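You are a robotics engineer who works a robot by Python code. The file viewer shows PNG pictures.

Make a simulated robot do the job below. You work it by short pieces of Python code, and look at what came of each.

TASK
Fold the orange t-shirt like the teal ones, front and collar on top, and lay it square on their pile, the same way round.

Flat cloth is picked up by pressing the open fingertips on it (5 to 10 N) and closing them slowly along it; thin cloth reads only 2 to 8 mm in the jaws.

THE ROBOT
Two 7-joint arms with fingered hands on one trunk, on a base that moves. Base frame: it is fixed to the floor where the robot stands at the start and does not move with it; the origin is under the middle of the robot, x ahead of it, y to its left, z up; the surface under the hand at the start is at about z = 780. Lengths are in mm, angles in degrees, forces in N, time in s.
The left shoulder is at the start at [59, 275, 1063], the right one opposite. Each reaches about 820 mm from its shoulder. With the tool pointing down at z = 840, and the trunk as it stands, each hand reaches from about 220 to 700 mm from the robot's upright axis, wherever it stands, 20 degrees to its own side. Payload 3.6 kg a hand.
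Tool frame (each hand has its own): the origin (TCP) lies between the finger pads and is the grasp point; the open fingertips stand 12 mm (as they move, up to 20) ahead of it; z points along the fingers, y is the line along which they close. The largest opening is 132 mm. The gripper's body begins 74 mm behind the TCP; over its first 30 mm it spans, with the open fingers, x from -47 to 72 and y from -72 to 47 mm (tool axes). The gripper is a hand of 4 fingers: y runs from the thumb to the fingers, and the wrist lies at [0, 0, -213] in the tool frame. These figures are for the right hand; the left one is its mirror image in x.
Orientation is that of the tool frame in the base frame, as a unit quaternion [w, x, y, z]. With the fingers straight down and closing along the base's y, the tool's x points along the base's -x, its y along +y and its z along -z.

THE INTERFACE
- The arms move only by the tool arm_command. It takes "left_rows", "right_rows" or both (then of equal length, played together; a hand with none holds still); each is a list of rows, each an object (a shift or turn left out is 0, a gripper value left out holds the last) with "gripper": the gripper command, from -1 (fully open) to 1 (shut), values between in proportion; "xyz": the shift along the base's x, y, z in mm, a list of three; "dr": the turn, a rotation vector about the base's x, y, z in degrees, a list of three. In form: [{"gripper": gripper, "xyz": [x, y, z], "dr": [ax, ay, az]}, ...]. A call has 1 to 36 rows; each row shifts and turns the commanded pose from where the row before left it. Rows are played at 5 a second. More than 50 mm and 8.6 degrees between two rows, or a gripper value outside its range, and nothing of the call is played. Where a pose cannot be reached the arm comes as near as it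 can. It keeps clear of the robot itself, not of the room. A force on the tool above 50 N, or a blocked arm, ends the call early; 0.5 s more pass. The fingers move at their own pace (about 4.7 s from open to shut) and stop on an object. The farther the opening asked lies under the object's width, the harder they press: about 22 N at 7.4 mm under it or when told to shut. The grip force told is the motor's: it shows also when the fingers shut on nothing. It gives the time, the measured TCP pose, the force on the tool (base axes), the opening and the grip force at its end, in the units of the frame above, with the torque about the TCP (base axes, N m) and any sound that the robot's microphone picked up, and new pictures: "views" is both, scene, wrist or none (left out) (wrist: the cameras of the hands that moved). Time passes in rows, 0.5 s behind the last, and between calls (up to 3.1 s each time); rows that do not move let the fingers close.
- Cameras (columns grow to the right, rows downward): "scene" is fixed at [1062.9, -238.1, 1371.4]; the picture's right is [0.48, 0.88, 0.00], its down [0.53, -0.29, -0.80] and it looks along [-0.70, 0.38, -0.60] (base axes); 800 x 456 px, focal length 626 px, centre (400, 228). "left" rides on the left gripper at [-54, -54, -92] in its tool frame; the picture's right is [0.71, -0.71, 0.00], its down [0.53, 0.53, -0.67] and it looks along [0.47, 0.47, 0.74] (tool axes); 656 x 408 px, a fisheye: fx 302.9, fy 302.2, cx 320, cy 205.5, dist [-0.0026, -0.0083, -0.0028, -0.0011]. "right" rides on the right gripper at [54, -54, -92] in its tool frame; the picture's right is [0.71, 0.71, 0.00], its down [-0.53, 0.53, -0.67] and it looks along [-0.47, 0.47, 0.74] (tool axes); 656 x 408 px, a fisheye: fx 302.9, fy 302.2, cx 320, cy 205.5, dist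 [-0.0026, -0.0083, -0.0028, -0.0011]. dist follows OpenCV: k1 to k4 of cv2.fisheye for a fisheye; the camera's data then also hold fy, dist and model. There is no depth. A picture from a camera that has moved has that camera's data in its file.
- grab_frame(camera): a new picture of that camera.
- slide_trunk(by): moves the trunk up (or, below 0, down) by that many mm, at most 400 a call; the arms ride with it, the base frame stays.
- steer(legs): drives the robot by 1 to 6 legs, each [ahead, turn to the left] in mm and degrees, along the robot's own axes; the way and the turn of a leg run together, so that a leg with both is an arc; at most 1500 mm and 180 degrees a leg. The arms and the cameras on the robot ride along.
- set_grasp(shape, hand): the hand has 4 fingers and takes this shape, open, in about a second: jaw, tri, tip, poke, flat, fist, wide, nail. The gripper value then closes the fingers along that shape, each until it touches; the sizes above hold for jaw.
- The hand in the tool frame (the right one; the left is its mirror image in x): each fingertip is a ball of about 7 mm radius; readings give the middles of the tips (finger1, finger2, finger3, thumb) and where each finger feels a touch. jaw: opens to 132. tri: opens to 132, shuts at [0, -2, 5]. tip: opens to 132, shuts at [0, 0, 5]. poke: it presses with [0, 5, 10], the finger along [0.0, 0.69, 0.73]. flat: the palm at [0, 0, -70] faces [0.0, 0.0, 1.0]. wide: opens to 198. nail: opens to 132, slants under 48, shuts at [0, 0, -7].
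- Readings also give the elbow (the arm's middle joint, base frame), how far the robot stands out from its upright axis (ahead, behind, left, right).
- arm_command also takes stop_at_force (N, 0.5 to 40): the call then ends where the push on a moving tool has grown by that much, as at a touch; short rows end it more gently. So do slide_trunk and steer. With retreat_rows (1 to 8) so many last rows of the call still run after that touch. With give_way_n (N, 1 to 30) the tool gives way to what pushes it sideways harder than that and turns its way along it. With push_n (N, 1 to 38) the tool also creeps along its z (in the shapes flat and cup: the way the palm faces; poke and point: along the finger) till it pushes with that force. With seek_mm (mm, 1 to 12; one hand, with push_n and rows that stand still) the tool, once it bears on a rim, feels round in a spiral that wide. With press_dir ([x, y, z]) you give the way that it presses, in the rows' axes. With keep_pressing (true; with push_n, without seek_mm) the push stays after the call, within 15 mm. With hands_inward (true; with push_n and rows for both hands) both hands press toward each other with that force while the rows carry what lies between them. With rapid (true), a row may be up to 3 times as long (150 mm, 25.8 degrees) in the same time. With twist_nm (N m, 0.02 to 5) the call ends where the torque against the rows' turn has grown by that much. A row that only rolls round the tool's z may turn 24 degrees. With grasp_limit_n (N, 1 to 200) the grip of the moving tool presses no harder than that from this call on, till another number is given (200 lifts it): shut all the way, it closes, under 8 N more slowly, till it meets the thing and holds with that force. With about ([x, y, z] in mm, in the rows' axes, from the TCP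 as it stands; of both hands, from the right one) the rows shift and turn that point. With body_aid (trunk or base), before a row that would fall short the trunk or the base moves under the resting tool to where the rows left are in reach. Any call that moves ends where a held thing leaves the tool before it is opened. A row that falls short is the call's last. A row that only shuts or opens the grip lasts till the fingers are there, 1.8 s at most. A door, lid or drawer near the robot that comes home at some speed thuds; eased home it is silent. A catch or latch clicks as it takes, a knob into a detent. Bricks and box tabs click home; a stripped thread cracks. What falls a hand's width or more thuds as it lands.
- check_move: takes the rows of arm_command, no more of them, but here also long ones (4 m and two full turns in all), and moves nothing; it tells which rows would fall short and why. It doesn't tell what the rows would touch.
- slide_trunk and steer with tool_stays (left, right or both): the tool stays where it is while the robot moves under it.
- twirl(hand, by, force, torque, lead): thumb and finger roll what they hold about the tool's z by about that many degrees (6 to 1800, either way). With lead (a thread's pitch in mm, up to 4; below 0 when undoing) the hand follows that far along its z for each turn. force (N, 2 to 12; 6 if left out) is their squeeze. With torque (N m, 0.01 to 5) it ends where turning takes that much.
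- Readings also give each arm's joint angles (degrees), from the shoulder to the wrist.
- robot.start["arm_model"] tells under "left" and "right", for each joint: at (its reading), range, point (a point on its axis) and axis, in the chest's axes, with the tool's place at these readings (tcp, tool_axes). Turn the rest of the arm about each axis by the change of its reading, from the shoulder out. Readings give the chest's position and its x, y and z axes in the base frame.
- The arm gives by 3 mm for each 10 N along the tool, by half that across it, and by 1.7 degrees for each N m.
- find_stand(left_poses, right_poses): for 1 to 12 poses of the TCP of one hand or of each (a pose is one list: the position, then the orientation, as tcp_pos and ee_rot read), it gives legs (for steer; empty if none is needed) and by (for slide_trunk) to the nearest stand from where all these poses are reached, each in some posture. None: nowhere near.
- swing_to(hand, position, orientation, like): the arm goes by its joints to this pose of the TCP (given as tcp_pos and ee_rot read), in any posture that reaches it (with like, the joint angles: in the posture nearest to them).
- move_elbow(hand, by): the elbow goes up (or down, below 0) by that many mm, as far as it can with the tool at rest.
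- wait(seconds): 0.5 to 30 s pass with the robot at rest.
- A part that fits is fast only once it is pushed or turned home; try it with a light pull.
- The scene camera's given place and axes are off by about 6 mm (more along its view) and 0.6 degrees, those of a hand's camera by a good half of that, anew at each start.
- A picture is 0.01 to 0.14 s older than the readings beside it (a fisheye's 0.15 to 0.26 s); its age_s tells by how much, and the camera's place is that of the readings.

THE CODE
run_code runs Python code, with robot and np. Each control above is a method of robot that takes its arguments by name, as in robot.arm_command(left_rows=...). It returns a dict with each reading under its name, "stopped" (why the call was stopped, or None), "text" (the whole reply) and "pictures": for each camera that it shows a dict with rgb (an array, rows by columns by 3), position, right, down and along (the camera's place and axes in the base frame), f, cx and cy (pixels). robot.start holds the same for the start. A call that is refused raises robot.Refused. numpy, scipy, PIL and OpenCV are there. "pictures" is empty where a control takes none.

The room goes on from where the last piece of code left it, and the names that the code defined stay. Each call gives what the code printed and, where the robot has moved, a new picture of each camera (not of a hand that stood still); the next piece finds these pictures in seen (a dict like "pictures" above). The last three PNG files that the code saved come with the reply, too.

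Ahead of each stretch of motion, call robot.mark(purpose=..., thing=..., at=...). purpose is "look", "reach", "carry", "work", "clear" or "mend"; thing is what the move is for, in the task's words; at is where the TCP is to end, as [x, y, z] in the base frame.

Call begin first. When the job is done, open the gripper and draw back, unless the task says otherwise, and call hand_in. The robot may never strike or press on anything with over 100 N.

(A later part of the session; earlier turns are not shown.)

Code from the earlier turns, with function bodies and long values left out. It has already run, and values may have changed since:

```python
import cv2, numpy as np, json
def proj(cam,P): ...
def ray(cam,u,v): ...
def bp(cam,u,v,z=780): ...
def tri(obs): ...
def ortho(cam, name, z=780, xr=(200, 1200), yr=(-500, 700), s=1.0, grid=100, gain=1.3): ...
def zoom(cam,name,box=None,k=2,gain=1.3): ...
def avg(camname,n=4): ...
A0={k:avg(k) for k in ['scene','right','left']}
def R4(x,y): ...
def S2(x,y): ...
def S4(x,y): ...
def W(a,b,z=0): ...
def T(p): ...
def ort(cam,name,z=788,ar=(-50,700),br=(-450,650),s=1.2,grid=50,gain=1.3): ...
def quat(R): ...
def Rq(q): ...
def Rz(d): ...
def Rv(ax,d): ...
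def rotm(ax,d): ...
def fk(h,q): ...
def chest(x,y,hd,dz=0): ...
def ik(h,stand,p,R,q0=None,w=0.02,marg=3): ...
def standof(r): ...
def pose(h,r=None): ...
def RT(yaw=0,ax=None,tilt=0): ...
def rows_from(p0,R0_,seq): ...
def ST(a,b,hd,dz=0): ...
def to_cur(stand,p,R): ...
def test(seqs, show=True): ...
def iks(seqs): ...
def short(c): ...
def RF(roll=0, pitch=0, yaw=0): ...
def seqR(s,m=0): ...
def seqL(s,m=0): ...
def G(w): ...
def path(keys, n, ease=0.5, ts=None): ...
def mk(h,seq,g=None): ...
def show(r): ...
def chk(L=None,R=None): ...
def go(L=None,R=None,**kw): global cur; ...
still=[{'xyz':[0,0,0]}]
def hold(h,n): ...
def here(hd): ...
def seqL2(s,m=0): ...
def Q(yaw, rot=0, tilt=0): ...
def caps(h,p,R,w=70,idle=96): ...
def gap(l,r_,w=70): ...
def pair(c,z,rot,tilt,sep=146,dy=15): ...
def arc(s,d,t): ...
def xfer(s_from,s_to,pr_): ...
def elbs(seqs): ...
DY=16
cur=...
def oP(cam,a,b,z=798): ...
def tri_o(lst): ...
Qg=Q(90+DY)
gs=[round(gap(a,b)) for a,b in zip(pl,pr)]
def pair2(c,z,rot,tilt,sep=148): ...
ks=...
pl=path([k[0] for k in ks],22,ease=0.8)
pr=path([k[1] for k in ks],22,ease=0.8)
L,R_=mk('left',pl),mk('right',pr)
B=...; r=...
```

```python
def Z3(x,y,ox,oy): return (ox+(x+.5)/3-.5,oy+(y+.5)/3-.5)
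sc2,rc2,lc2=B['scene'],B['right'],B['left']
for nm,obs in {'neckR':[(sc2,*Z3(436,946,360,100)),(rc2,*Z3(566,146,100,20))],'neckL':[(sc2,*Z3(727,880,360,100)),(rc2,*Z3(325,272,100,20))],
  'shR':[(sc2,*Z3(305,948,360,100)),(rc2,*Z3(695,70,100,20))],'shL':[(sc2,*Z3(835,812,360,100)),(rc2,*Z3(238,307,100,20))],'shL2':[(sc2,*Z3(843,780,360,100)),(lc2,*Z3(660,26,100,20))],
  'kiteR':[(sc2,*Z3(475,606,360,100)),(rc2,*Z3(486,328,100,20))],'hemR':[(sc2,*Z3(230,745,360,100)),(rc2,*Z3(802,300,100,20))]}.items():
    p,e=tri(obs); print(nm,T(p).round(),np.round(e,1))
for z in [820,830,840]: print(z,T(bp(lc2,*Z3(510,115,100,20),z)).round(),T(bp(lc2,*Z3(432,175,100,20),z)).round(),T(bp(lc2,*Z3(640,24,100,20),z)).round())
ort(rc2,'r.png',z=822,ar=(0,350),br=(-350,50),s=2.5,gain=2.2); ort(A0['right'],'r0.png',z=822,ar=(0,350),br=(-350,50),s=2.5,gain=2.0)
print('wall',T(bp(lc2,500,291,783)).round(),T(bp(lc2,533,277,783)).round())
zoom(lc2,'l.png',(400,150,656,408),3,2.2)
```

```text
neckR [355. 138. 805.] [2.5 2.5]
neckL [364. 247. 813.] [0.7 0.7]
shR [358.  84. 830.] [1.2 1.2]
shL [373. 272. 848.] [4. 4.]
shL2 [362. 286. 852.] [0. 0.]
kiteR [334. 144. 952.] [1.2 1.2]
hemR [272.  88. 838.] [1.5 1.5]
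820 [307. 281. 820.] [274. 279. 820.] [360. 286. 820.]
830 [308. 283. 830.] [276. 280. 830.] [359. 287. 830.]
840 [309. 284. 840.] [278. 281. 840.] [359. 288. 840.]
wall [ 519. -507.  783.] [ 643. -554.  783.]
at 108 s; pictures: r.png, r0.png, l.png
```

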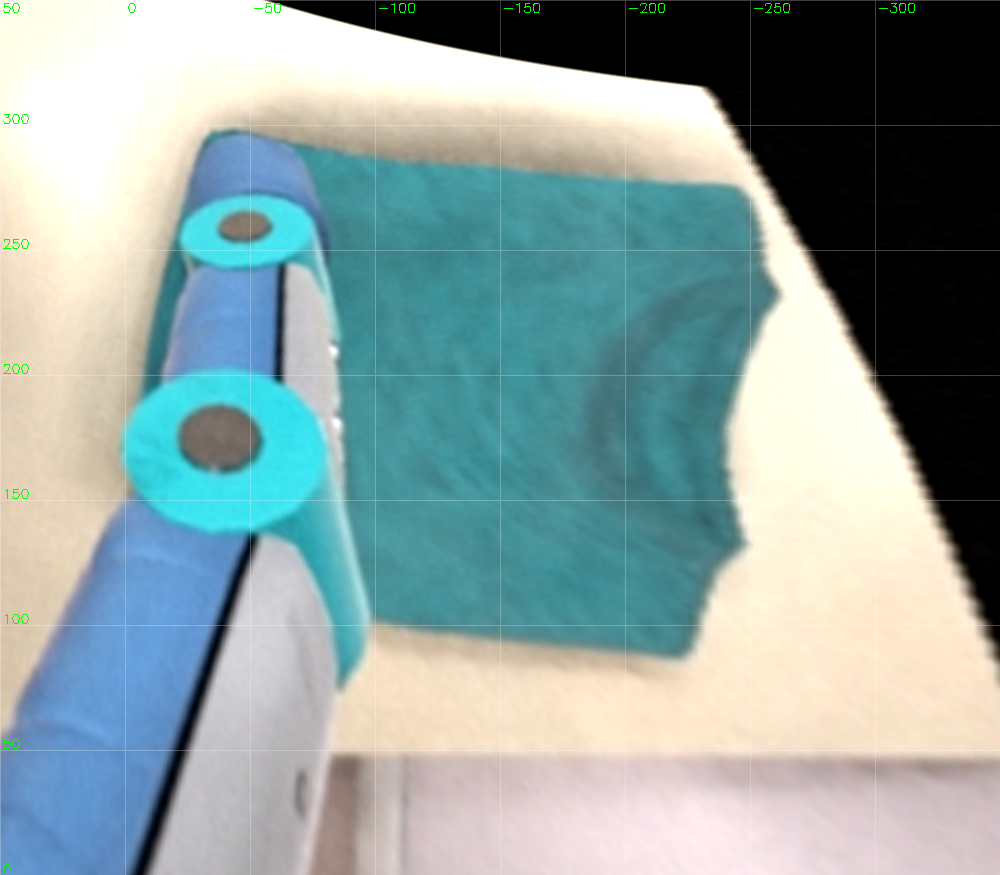

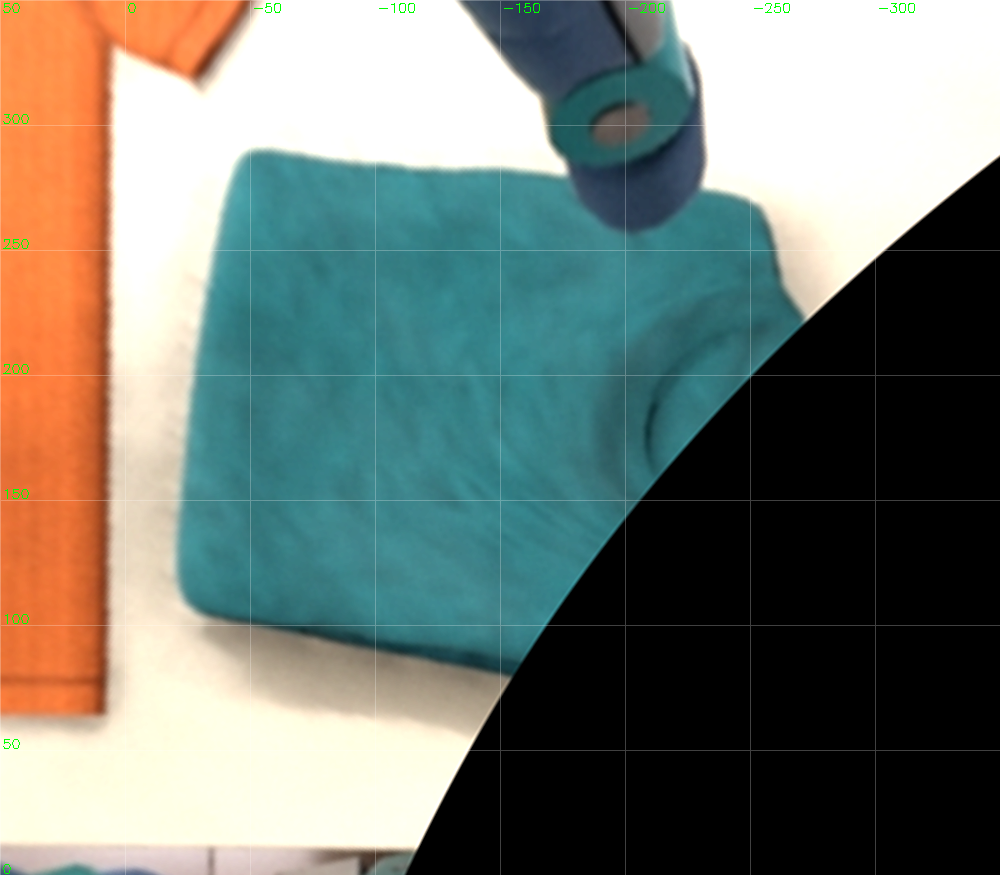

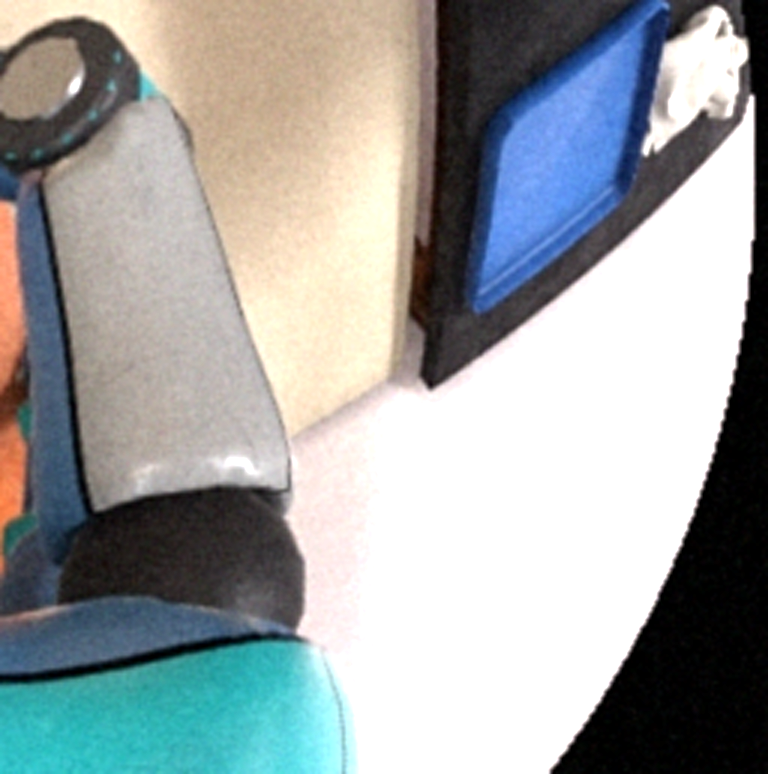

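```python
x,y,hd=cur['robot x, y, heading']; print(T([x,y,0]),hd+11.8)
ROT=-97.3; CF=np.array([191.,-47.]); DD=np.array([np.sin(np.radians(6.7)),np.cos(np.radians(6.7))])
def lay(s,z,tilt,sep=149): return pair2(CF+s*DD,z,ROT,tilt,sep)
LAY=[(-255,1058,27),(-228,1012,26),(-190,992,24),(-100,925,19),(-30,868,13),(0,846,9)]
for d in [-40,-70,-100]:
  for he in [-22,-27,-32]:
    s1=here(hd+11.8); s2=arc(s1,d,he-hd-11.8)
    st=lay(-255,1072,27); pre=xfer(s2,s1,st)
    seq=[(s1,*pre),(s2,*st)]+[(s2,*lay(*k)) for k in LAY]+[(s2,*lay(15,860,9)),(s2,*lay(10,950,0,200))]
    print(d,he,T([s2[0],s2[1],0]).round()[:2],T(pre[0][0]).round(),short(test(seq,False)),elbs(seq)[1:4])
```

```text
[-170.96316245   59.90464995    0.        ] 21.700000000000003
-40 -22 [-210.   60.] [ 406.  100. 1072.] {'left': ('1,2,3,4', 'would meet the', '40.0'), 'right': None} [-424, -426, -415]
-40 -27 [-210.   62.] [ 402.  149. 1072.] {'left': None, 'right': None} [-412, -413, -403]
-40 -32 [-209.   63.] [ 393.  197. 1072.] {'left': None, 'right': None} [-397, -399, -390]
-70 -22 [-239.   60.] [ 428.  120. 1072.] {'left': ('1,2,3,4', 'would meet the', '50.0'), 'right': None} [-412, -414, -403]
-70 -27 [-239.   63.] [ 422.  170. 1072.] {'left': ('1,2,3', 'would meet the', '14.0'), 'right': None} [-398, -400, -390]
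-70 -32 [-238.   66.] [ 412.  219. 1072.] {'left': None, 'right': None} [-381, -384, -375]
-100 -22 [-269.   60.] [ 449.  140. 1072.] {'left': ('1,2,3,4', 'would meet the', '62.0'), 'right': None} [-399, -401, -390]
-100 -27 [-268.   64.] [ 442.  191. 1072.] {'left': ('1,2,3,4', 'would meet the', '30.0'), 'right': None} [-382, -384, -375]
-100 -32 [-267.   69.] [ 431.  241. 1072.] {'left': ('3', 'would meet the', '14.0'), 'right': ('9', 'would meet the', '20.0')} [-363, -366, -358]
at 108 s; pictures: scene
```

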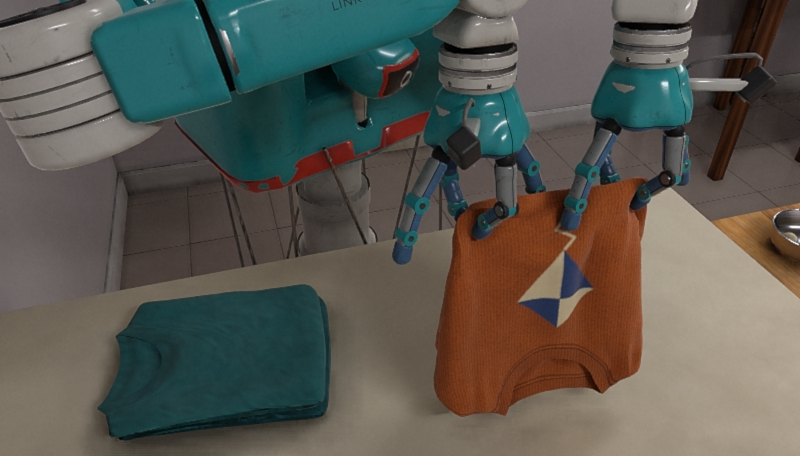

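```python
robot.mark(purpose='carry',thing='orange t-shirt onto the teal pile',at=list(lay(0,846,9)[1][0]))
s1=here(hd+11.8); s2=arc(s1,-50,-53.7)
pre=xfer(s2,s1,lay(-245,1078,26))
def pairpath(ks,n,ease=0.7,ts=None):
    # move the pair as one body: middle, shared turn, separation
    mids=[((l[0]+r_[0])/2,l[1]) for l,r_ in ks]
    P=np.array([m[0] for m in mids])
    if ts is None:
        d=np.linalg.norm(np.diff(P,axis=0),axis=1)+1e-3; ts=np.r_[0,np.cumsum(d)]/d.sum()
    M=path(mids,n,ease,ts); Rr=path([(m[0],k[1][1]) for m,k in zip(mids,ks)],n,ease,ts)
    off=path([(l[1].T@(l[0]-r_[0])/2,l[1]) for l,r_ in ks],n,ease,ts)
    return [(m[0]+m[1]@o[0],m[1]) for m,o in zip(M,off)],[(m[0]-m[1]@o[0],rr[1]) for m,o,rr in zip(M,off,Rr)]
pl,pr=pairpath([(pose('left'),pose('right')),pre],14,0.8)
print([round(np.linalg.norm(a[0]-b[0])) for a,b in zip(pl,pr)])
L,R_=mk('left',pl),mk('right',pr)
if chk(L,R_):
    r=go(L,R_)
    x,y,h_=cur['robot x, y, heading']
    e=xfer(here(h_+11.8),s2,[(np.array(cur['right_elbow']),np.eye(3))])[0][0]; print('elbow after turn',T(e).round())
    if T(e)[1]>-425 and r['stopped'] is None:
        cur=robot.steer(legs=[[-50,-53.7]]); show(cur); x,y,h_=cur['robot x, y, heading']; print(T([x,y,0]),h_+11.8)
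```

```text
[152, 151, 151, 151, 151, 151, 150, 150, 150, 150, 149, 149, 149, 149]
every row is in reach
t 111.8 stopped None
left [ 391.7  210.8 1079. ] z-axis [ 0.316 -0.301] yaw 64.3 F [-1.2, -1.0, 0.2] w 15.2 gf 22.6 q [106  17 -65  47 -80  78   4] elb [  70.  395. 1203.]
right [ 289.3  103.4 1080.4] z-axis [ 0.319 -0.307] yaw 63.9 F [-0.1, -0.5, -0.5] w 14.8 gf 22.0 q [ 122   40  -91   96  106 -101  -56] elb [ 230. -119. 1304.]
   left joints allow a turn about the tool's z of [170.0, -170.0]
   right joints allow a turn about the tool's z of [250.0, -120.0]
chest [232.5, 98.4, 1108.2]
elbow after turn [-126. -365. 1304.]
t 115.3 stopped None
left [ 252.2 -266.  1078.1] z-axis [-0.059 -0.432] yaw 10.2 F [-1.3, 0.1, 0.3] w 15.2 gf 22.6 q [106  17 -65  47 -80  78   4] elb [ 213.  104. 1203.]
right [ 104.8 -246.4 1079.9] z-axis [-0.061 -0.438] yaw 9.9 F [-0.4, 0.0, -0.3] w 14.8 gf 22.1 q [ 122   41  -91   96  106 -101  -56] elb [-111. -329. 1304.]
chest [214.4, 138.1, 1108.2]
[-200.41001299  111.37049292    0.        ] -32.400000000000006
at 116 s; pictures: scene, right, left
```

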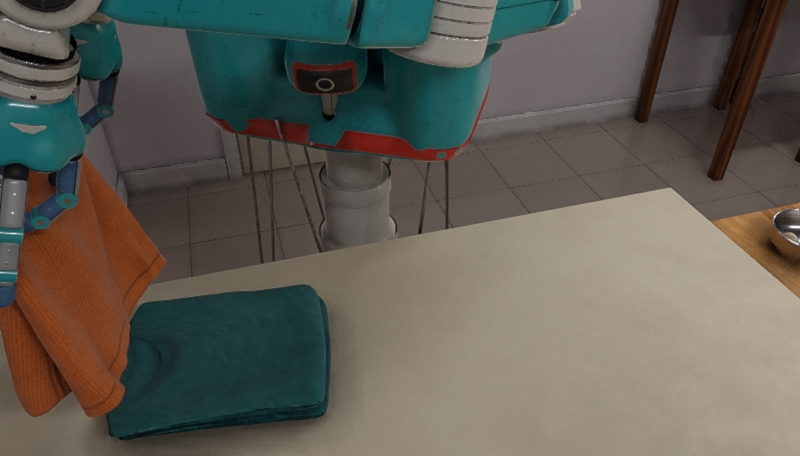

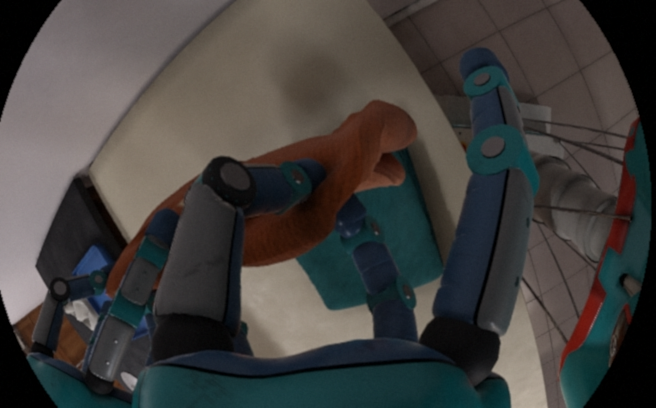

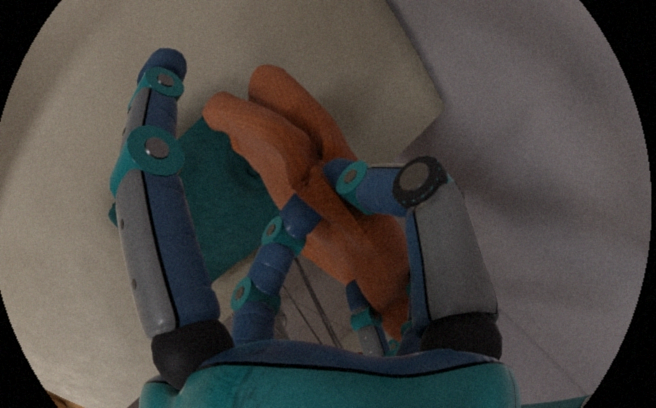

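```python
B={k:avg(k,3) for k in ['scene','right','left']}
zoom(B['scene'],'s.png',(0,130,340,456),4,2.0); zoom(B['right'],'r.png',(200,60,480,330),4,2.4); zoom(B['left'],'l.png',(150,40,430,330),4,2.8)
for s0,tl in [(-255,27),(-255,35),(-240,30),(-240,38),(-225,30)]:
    ks=[lay(s0,1050,tl),lay(s0+22,1012,tl)]+[lay(*k) for k in LAY[2:]]
    print(s0,tl,short(robot.check_move(left_rows=mk('left',[k[0] for k in ks]),right_rows=mk('right',[k[1] for k in ks]))))
```

```text
-255 27 {'left': None, 'right': None}
-255 35 {'left': None, 'right': None}
-240 30 {'left': None, 'right': None}
-240 38 {'left': None, 'right': None}
-225 30 {'left': None, 'right': None}
at 118 s; pictures: scene, right, left, s.png, r.png, l.png
```

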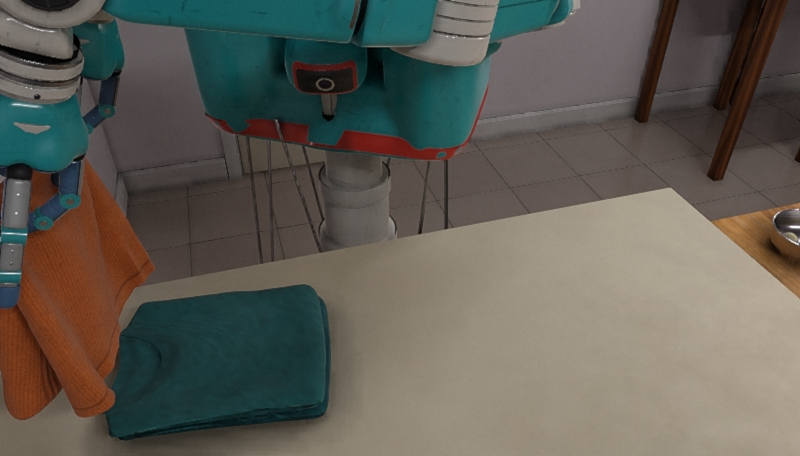

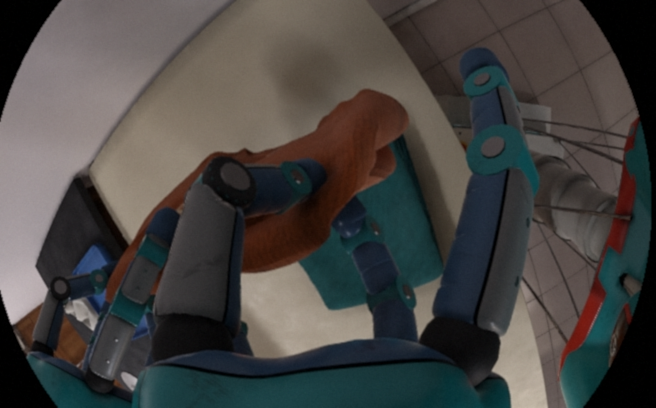

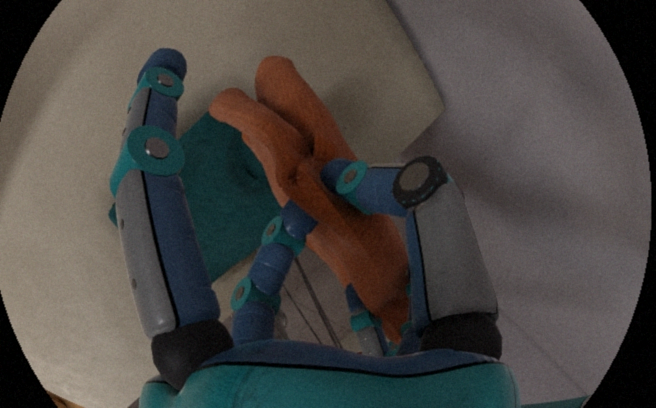

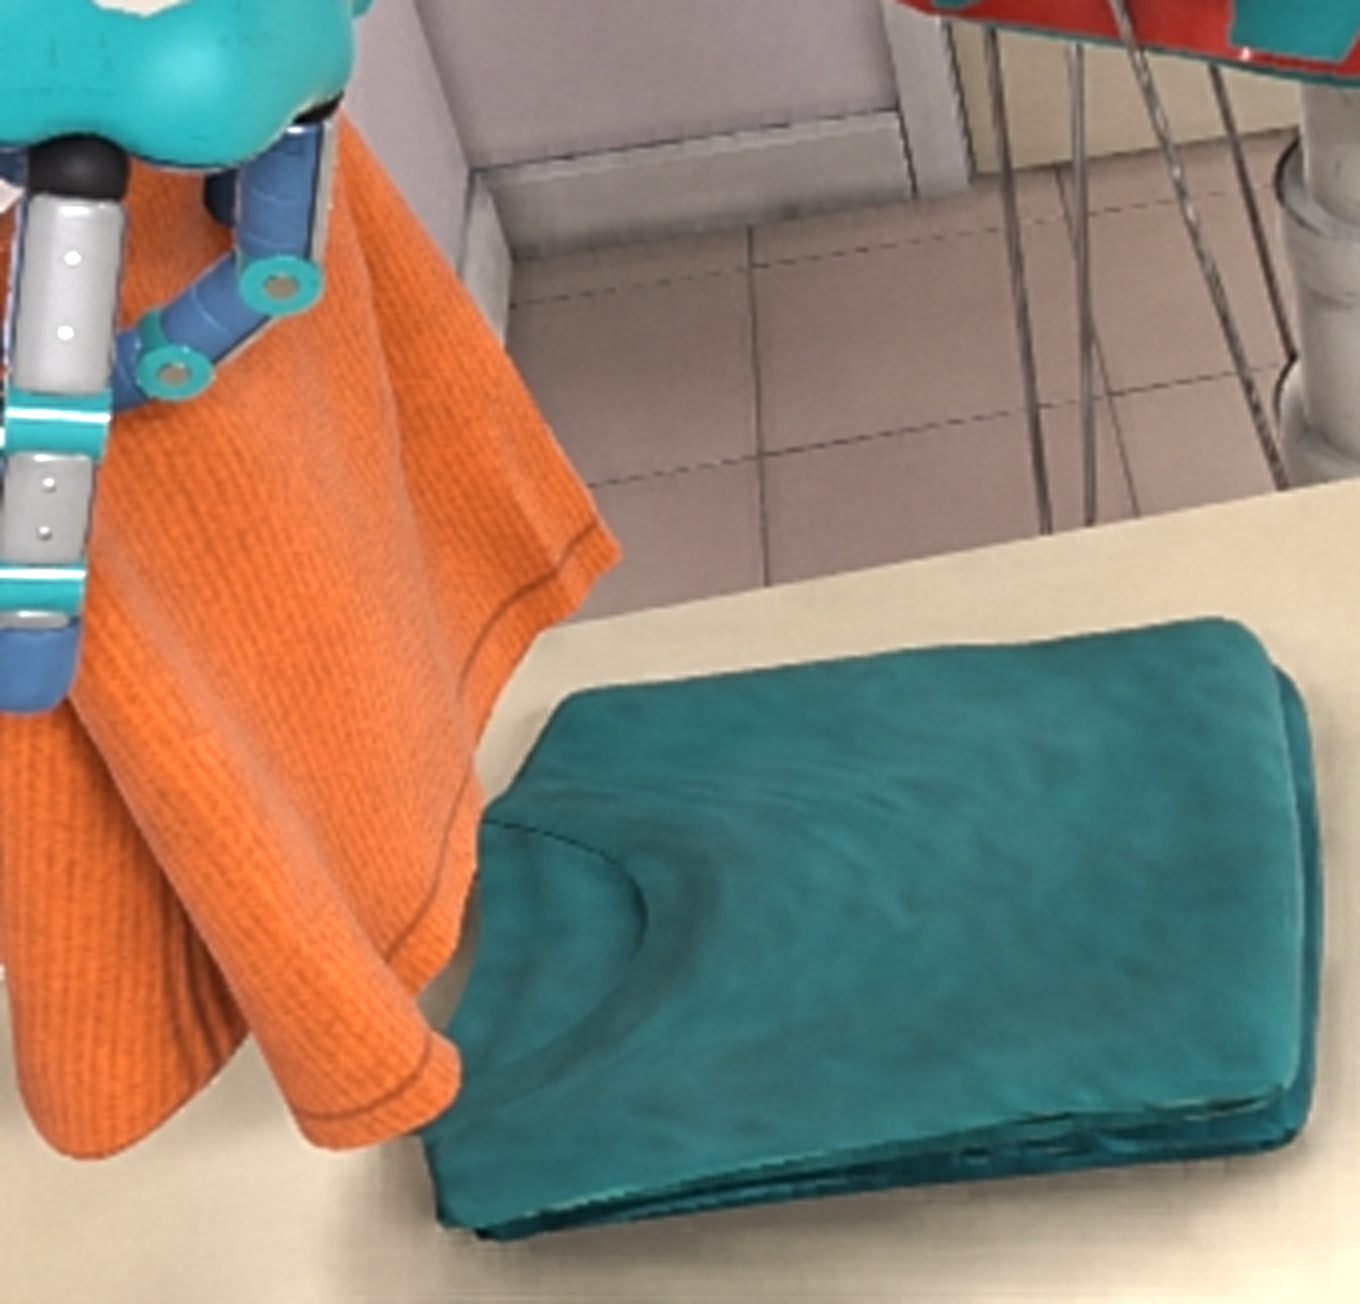

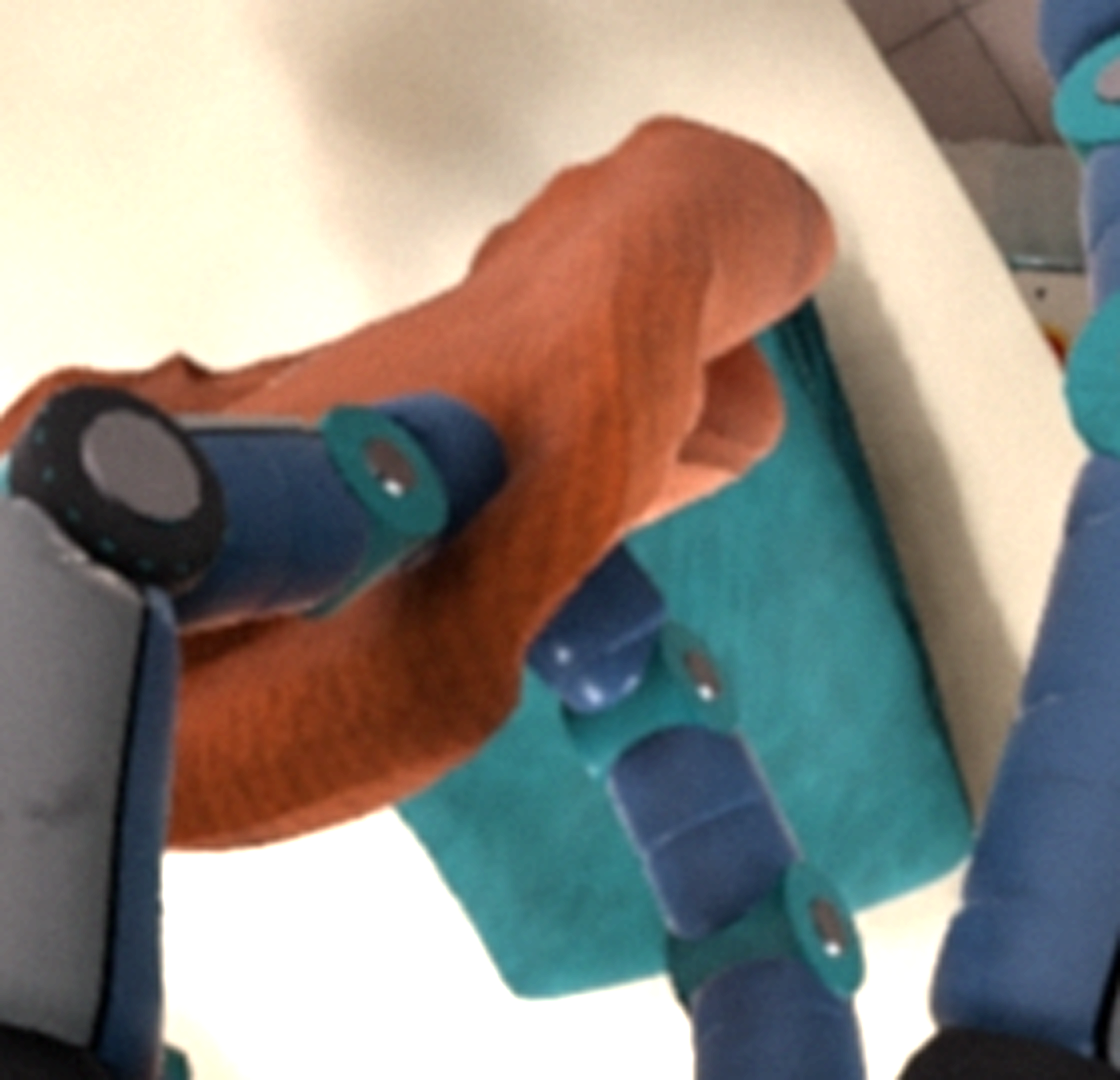

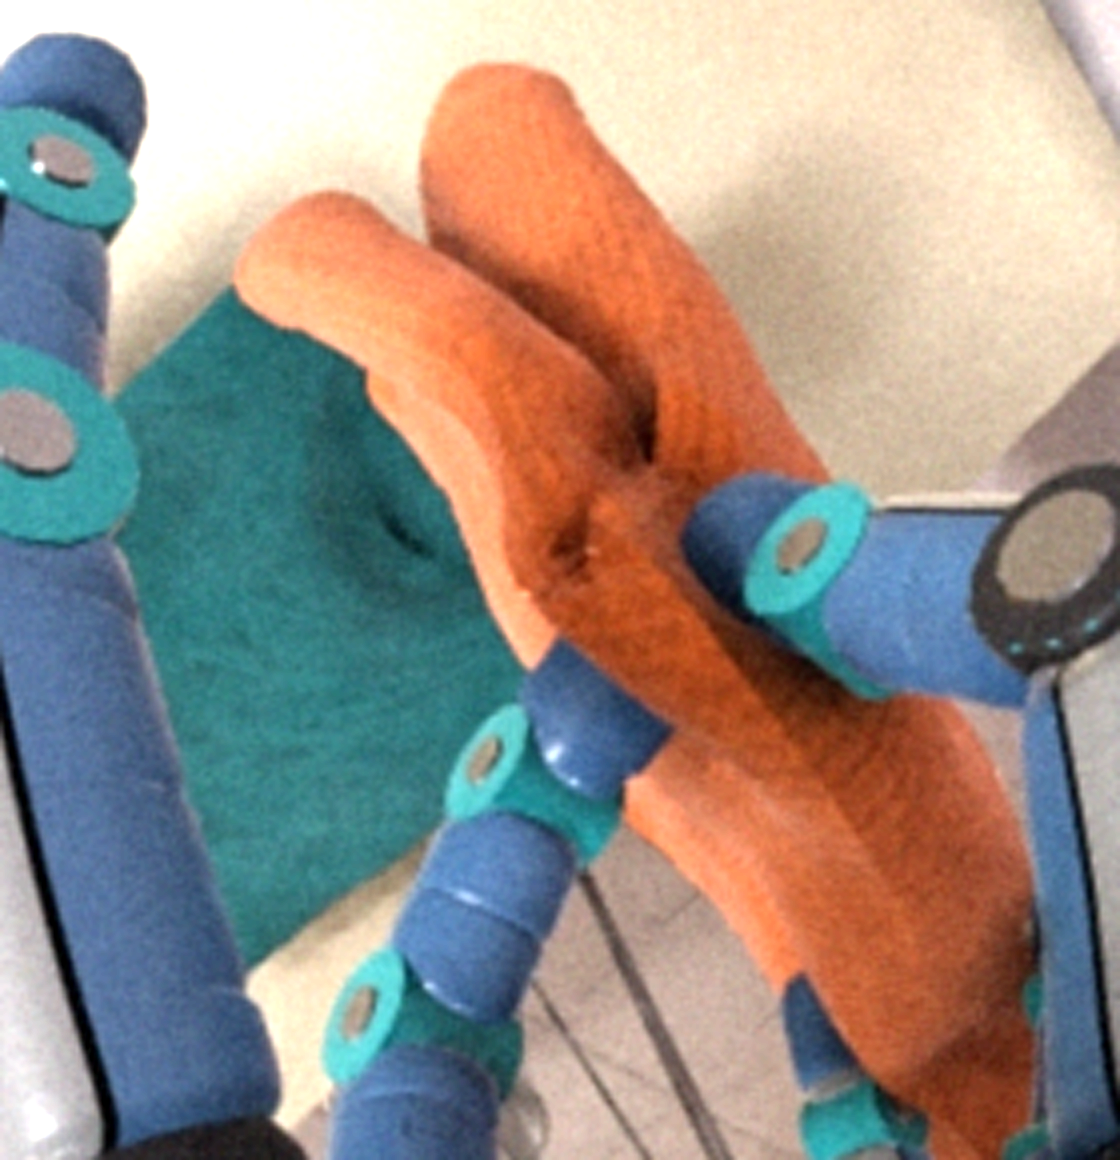

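```python
def Z4(x,y,ox,oy): return (ox+(x+.5)/4-.5,oy+(y+.5)/4-.5)
s_,r_,l_=B['scene'],B['right'],B['left']
for nm,obs in {'hem far lead':[(s_,*Z4(460,1070,0,130)),(l_,*Z4(236,278,150,40))],'hem far edge':[(s_,*Z4(350,1148,0,130)),(l_,*Z4(325,190,150,40))],
 'hem near':[(s_,*Z4(622,552,0,130)),(r_,*Z4(750,468,200,60))],'sh far':[(s_,*Z4(85,1158,0,130)),(l_,*Z4(505,62,150,40))],
 'pile FL':[(s_,*Z4(1285,1082,0,130)),(r_,*Z4(518,996,200,60))],'pile NL':[(s_,*Z4(1245,628,0,130)),(r_,*Z4(970,858,200,60))],'pile NR':[(s_,*Z4(572,692,0,130)),(l_,*Z4(245,975,150,40))]}.items():
    p,e=tri(obs); print(nm,T(p).round(),np.round(e,1))
ort(r_,'r.png',z=820,ar=(0,350),br=(-350,50),s=2.5,gain=2.2); ort(l_,'l.png',z=816,ar=(0,350),br=(-350,50),s=2.5,gain=2.6); ort(s_,'s.png',z=818,ar=(0,350),br=(-350,50),s=2.5,gain=2.0)
```

```text
hem far lead [ 278. -243.  883.] [1.1 1.1]
hem far edge [ 275. -273.  862.] [0.7 0.7]
hem near [ 102. -203.  892.] [1.3 1.3]
sh far [ 270. -328.  874.] [0.1 0.1]
pile FL [290. -51. 821.] [0.8 0.8]
pile NL [111. -28. 822.] [0.2 0.2]
pile NR [ 241. -182.  998.] [30.4 30.4]
at 118 s; pictures: r.png, l.png, s.png
```

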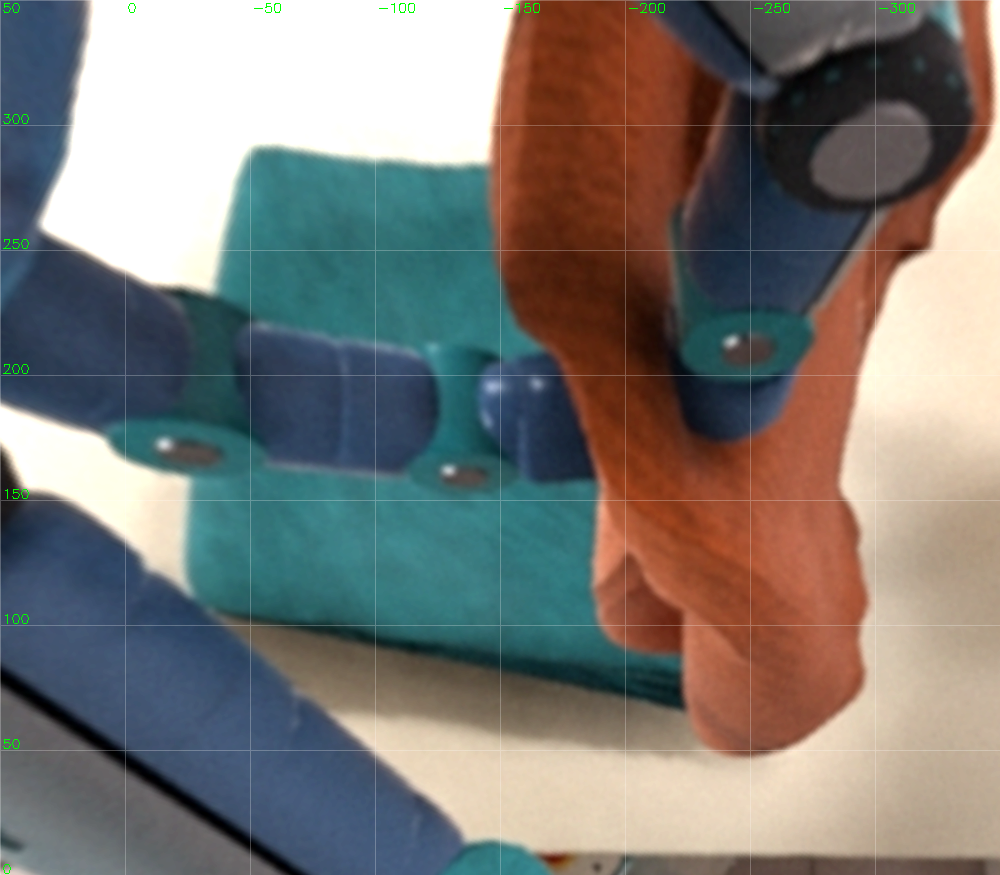

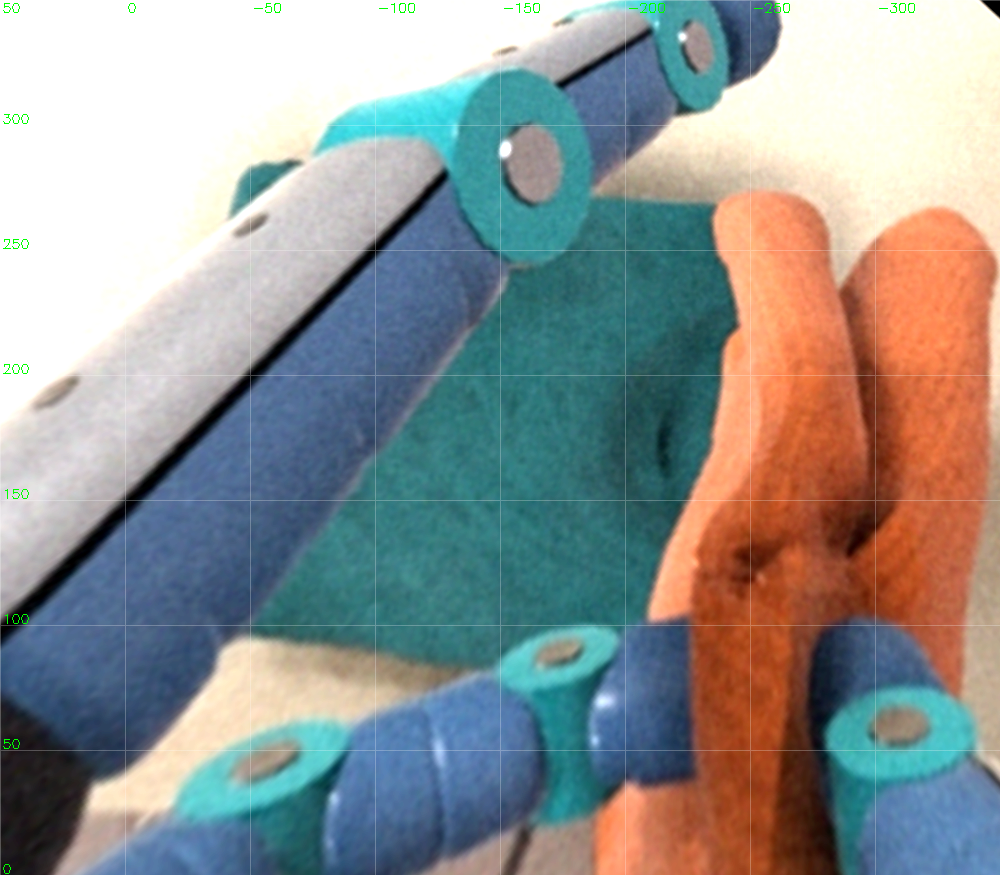

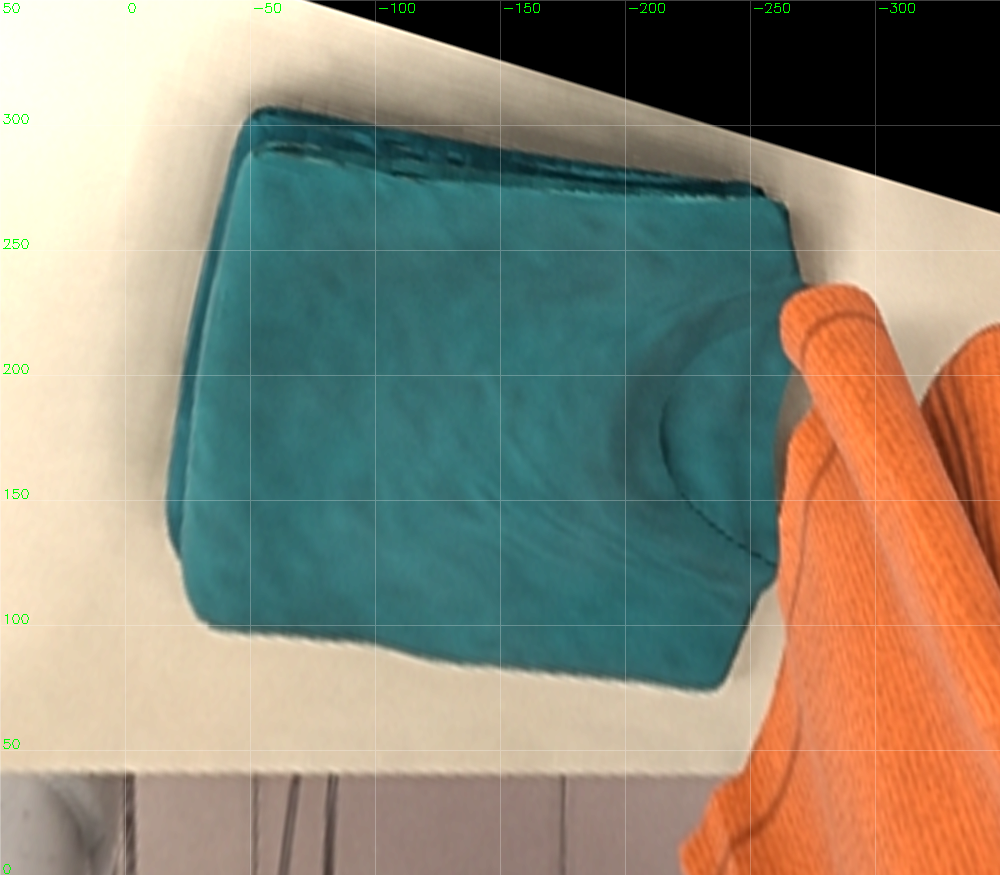

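```python
CF=np.array([194.,-47.]); ROT=-97.0
ks=[(pose('left'),pose('right')),lay(-240,1042,28),lay(-232,1010,27),lay(-188,989,25),lay(-100,927,20),lay(-32,872,15),lay(-3,850,12)]
pl,pr=pairpath(ks,34,0.5,ts=[0,0.13,0.24,0.38,0.64,0.87,1])
L,R_=mk('left',pl),mk('right',pr)
if chk(L,R_):
    r=go(L,R_,views='both')
    B={k:avg(k,3) for k in ['scene','right','left']}
    ort(B['scene'],'s.png',z=838,ar=(0,380),br=(-380,60),s=2.5,gain=1.9); zoom(B['right'],'r.png',None,2,2.0); zoom(B['left'],'l.png',None,2,2.5)
```

```text
every row is in reach
t 125.4 stopped None
left [266.5 -58.7 850.3] z-axis [-0.024 -0.209] yaw 9.5 F [-0.9, -0.2, 0.5] w 14.8 gf 21.6 q [ 81  46 -80  99 -94  68  22] elb [ 301.  269. 1111.]
right [119.4 -41.  852.6] z-axis [-0.022 -0.21 ] yaw 9.5 F [-0.4, -0.7, 0.1] w 14.8 gf 22.2 q [105   9 -94  91  95 -79 -30] elb [  -5. -233. 1169.]
   left joints allow a turn about the tool's z of [190.0, -150.0]
   right joints allow a turn about the tool's z of [200.0, -140.0]
chest [213.9, 138.5, 1108.8]
at 126 s; pictures: scene, right, left, s.png, r.png, l.png
```

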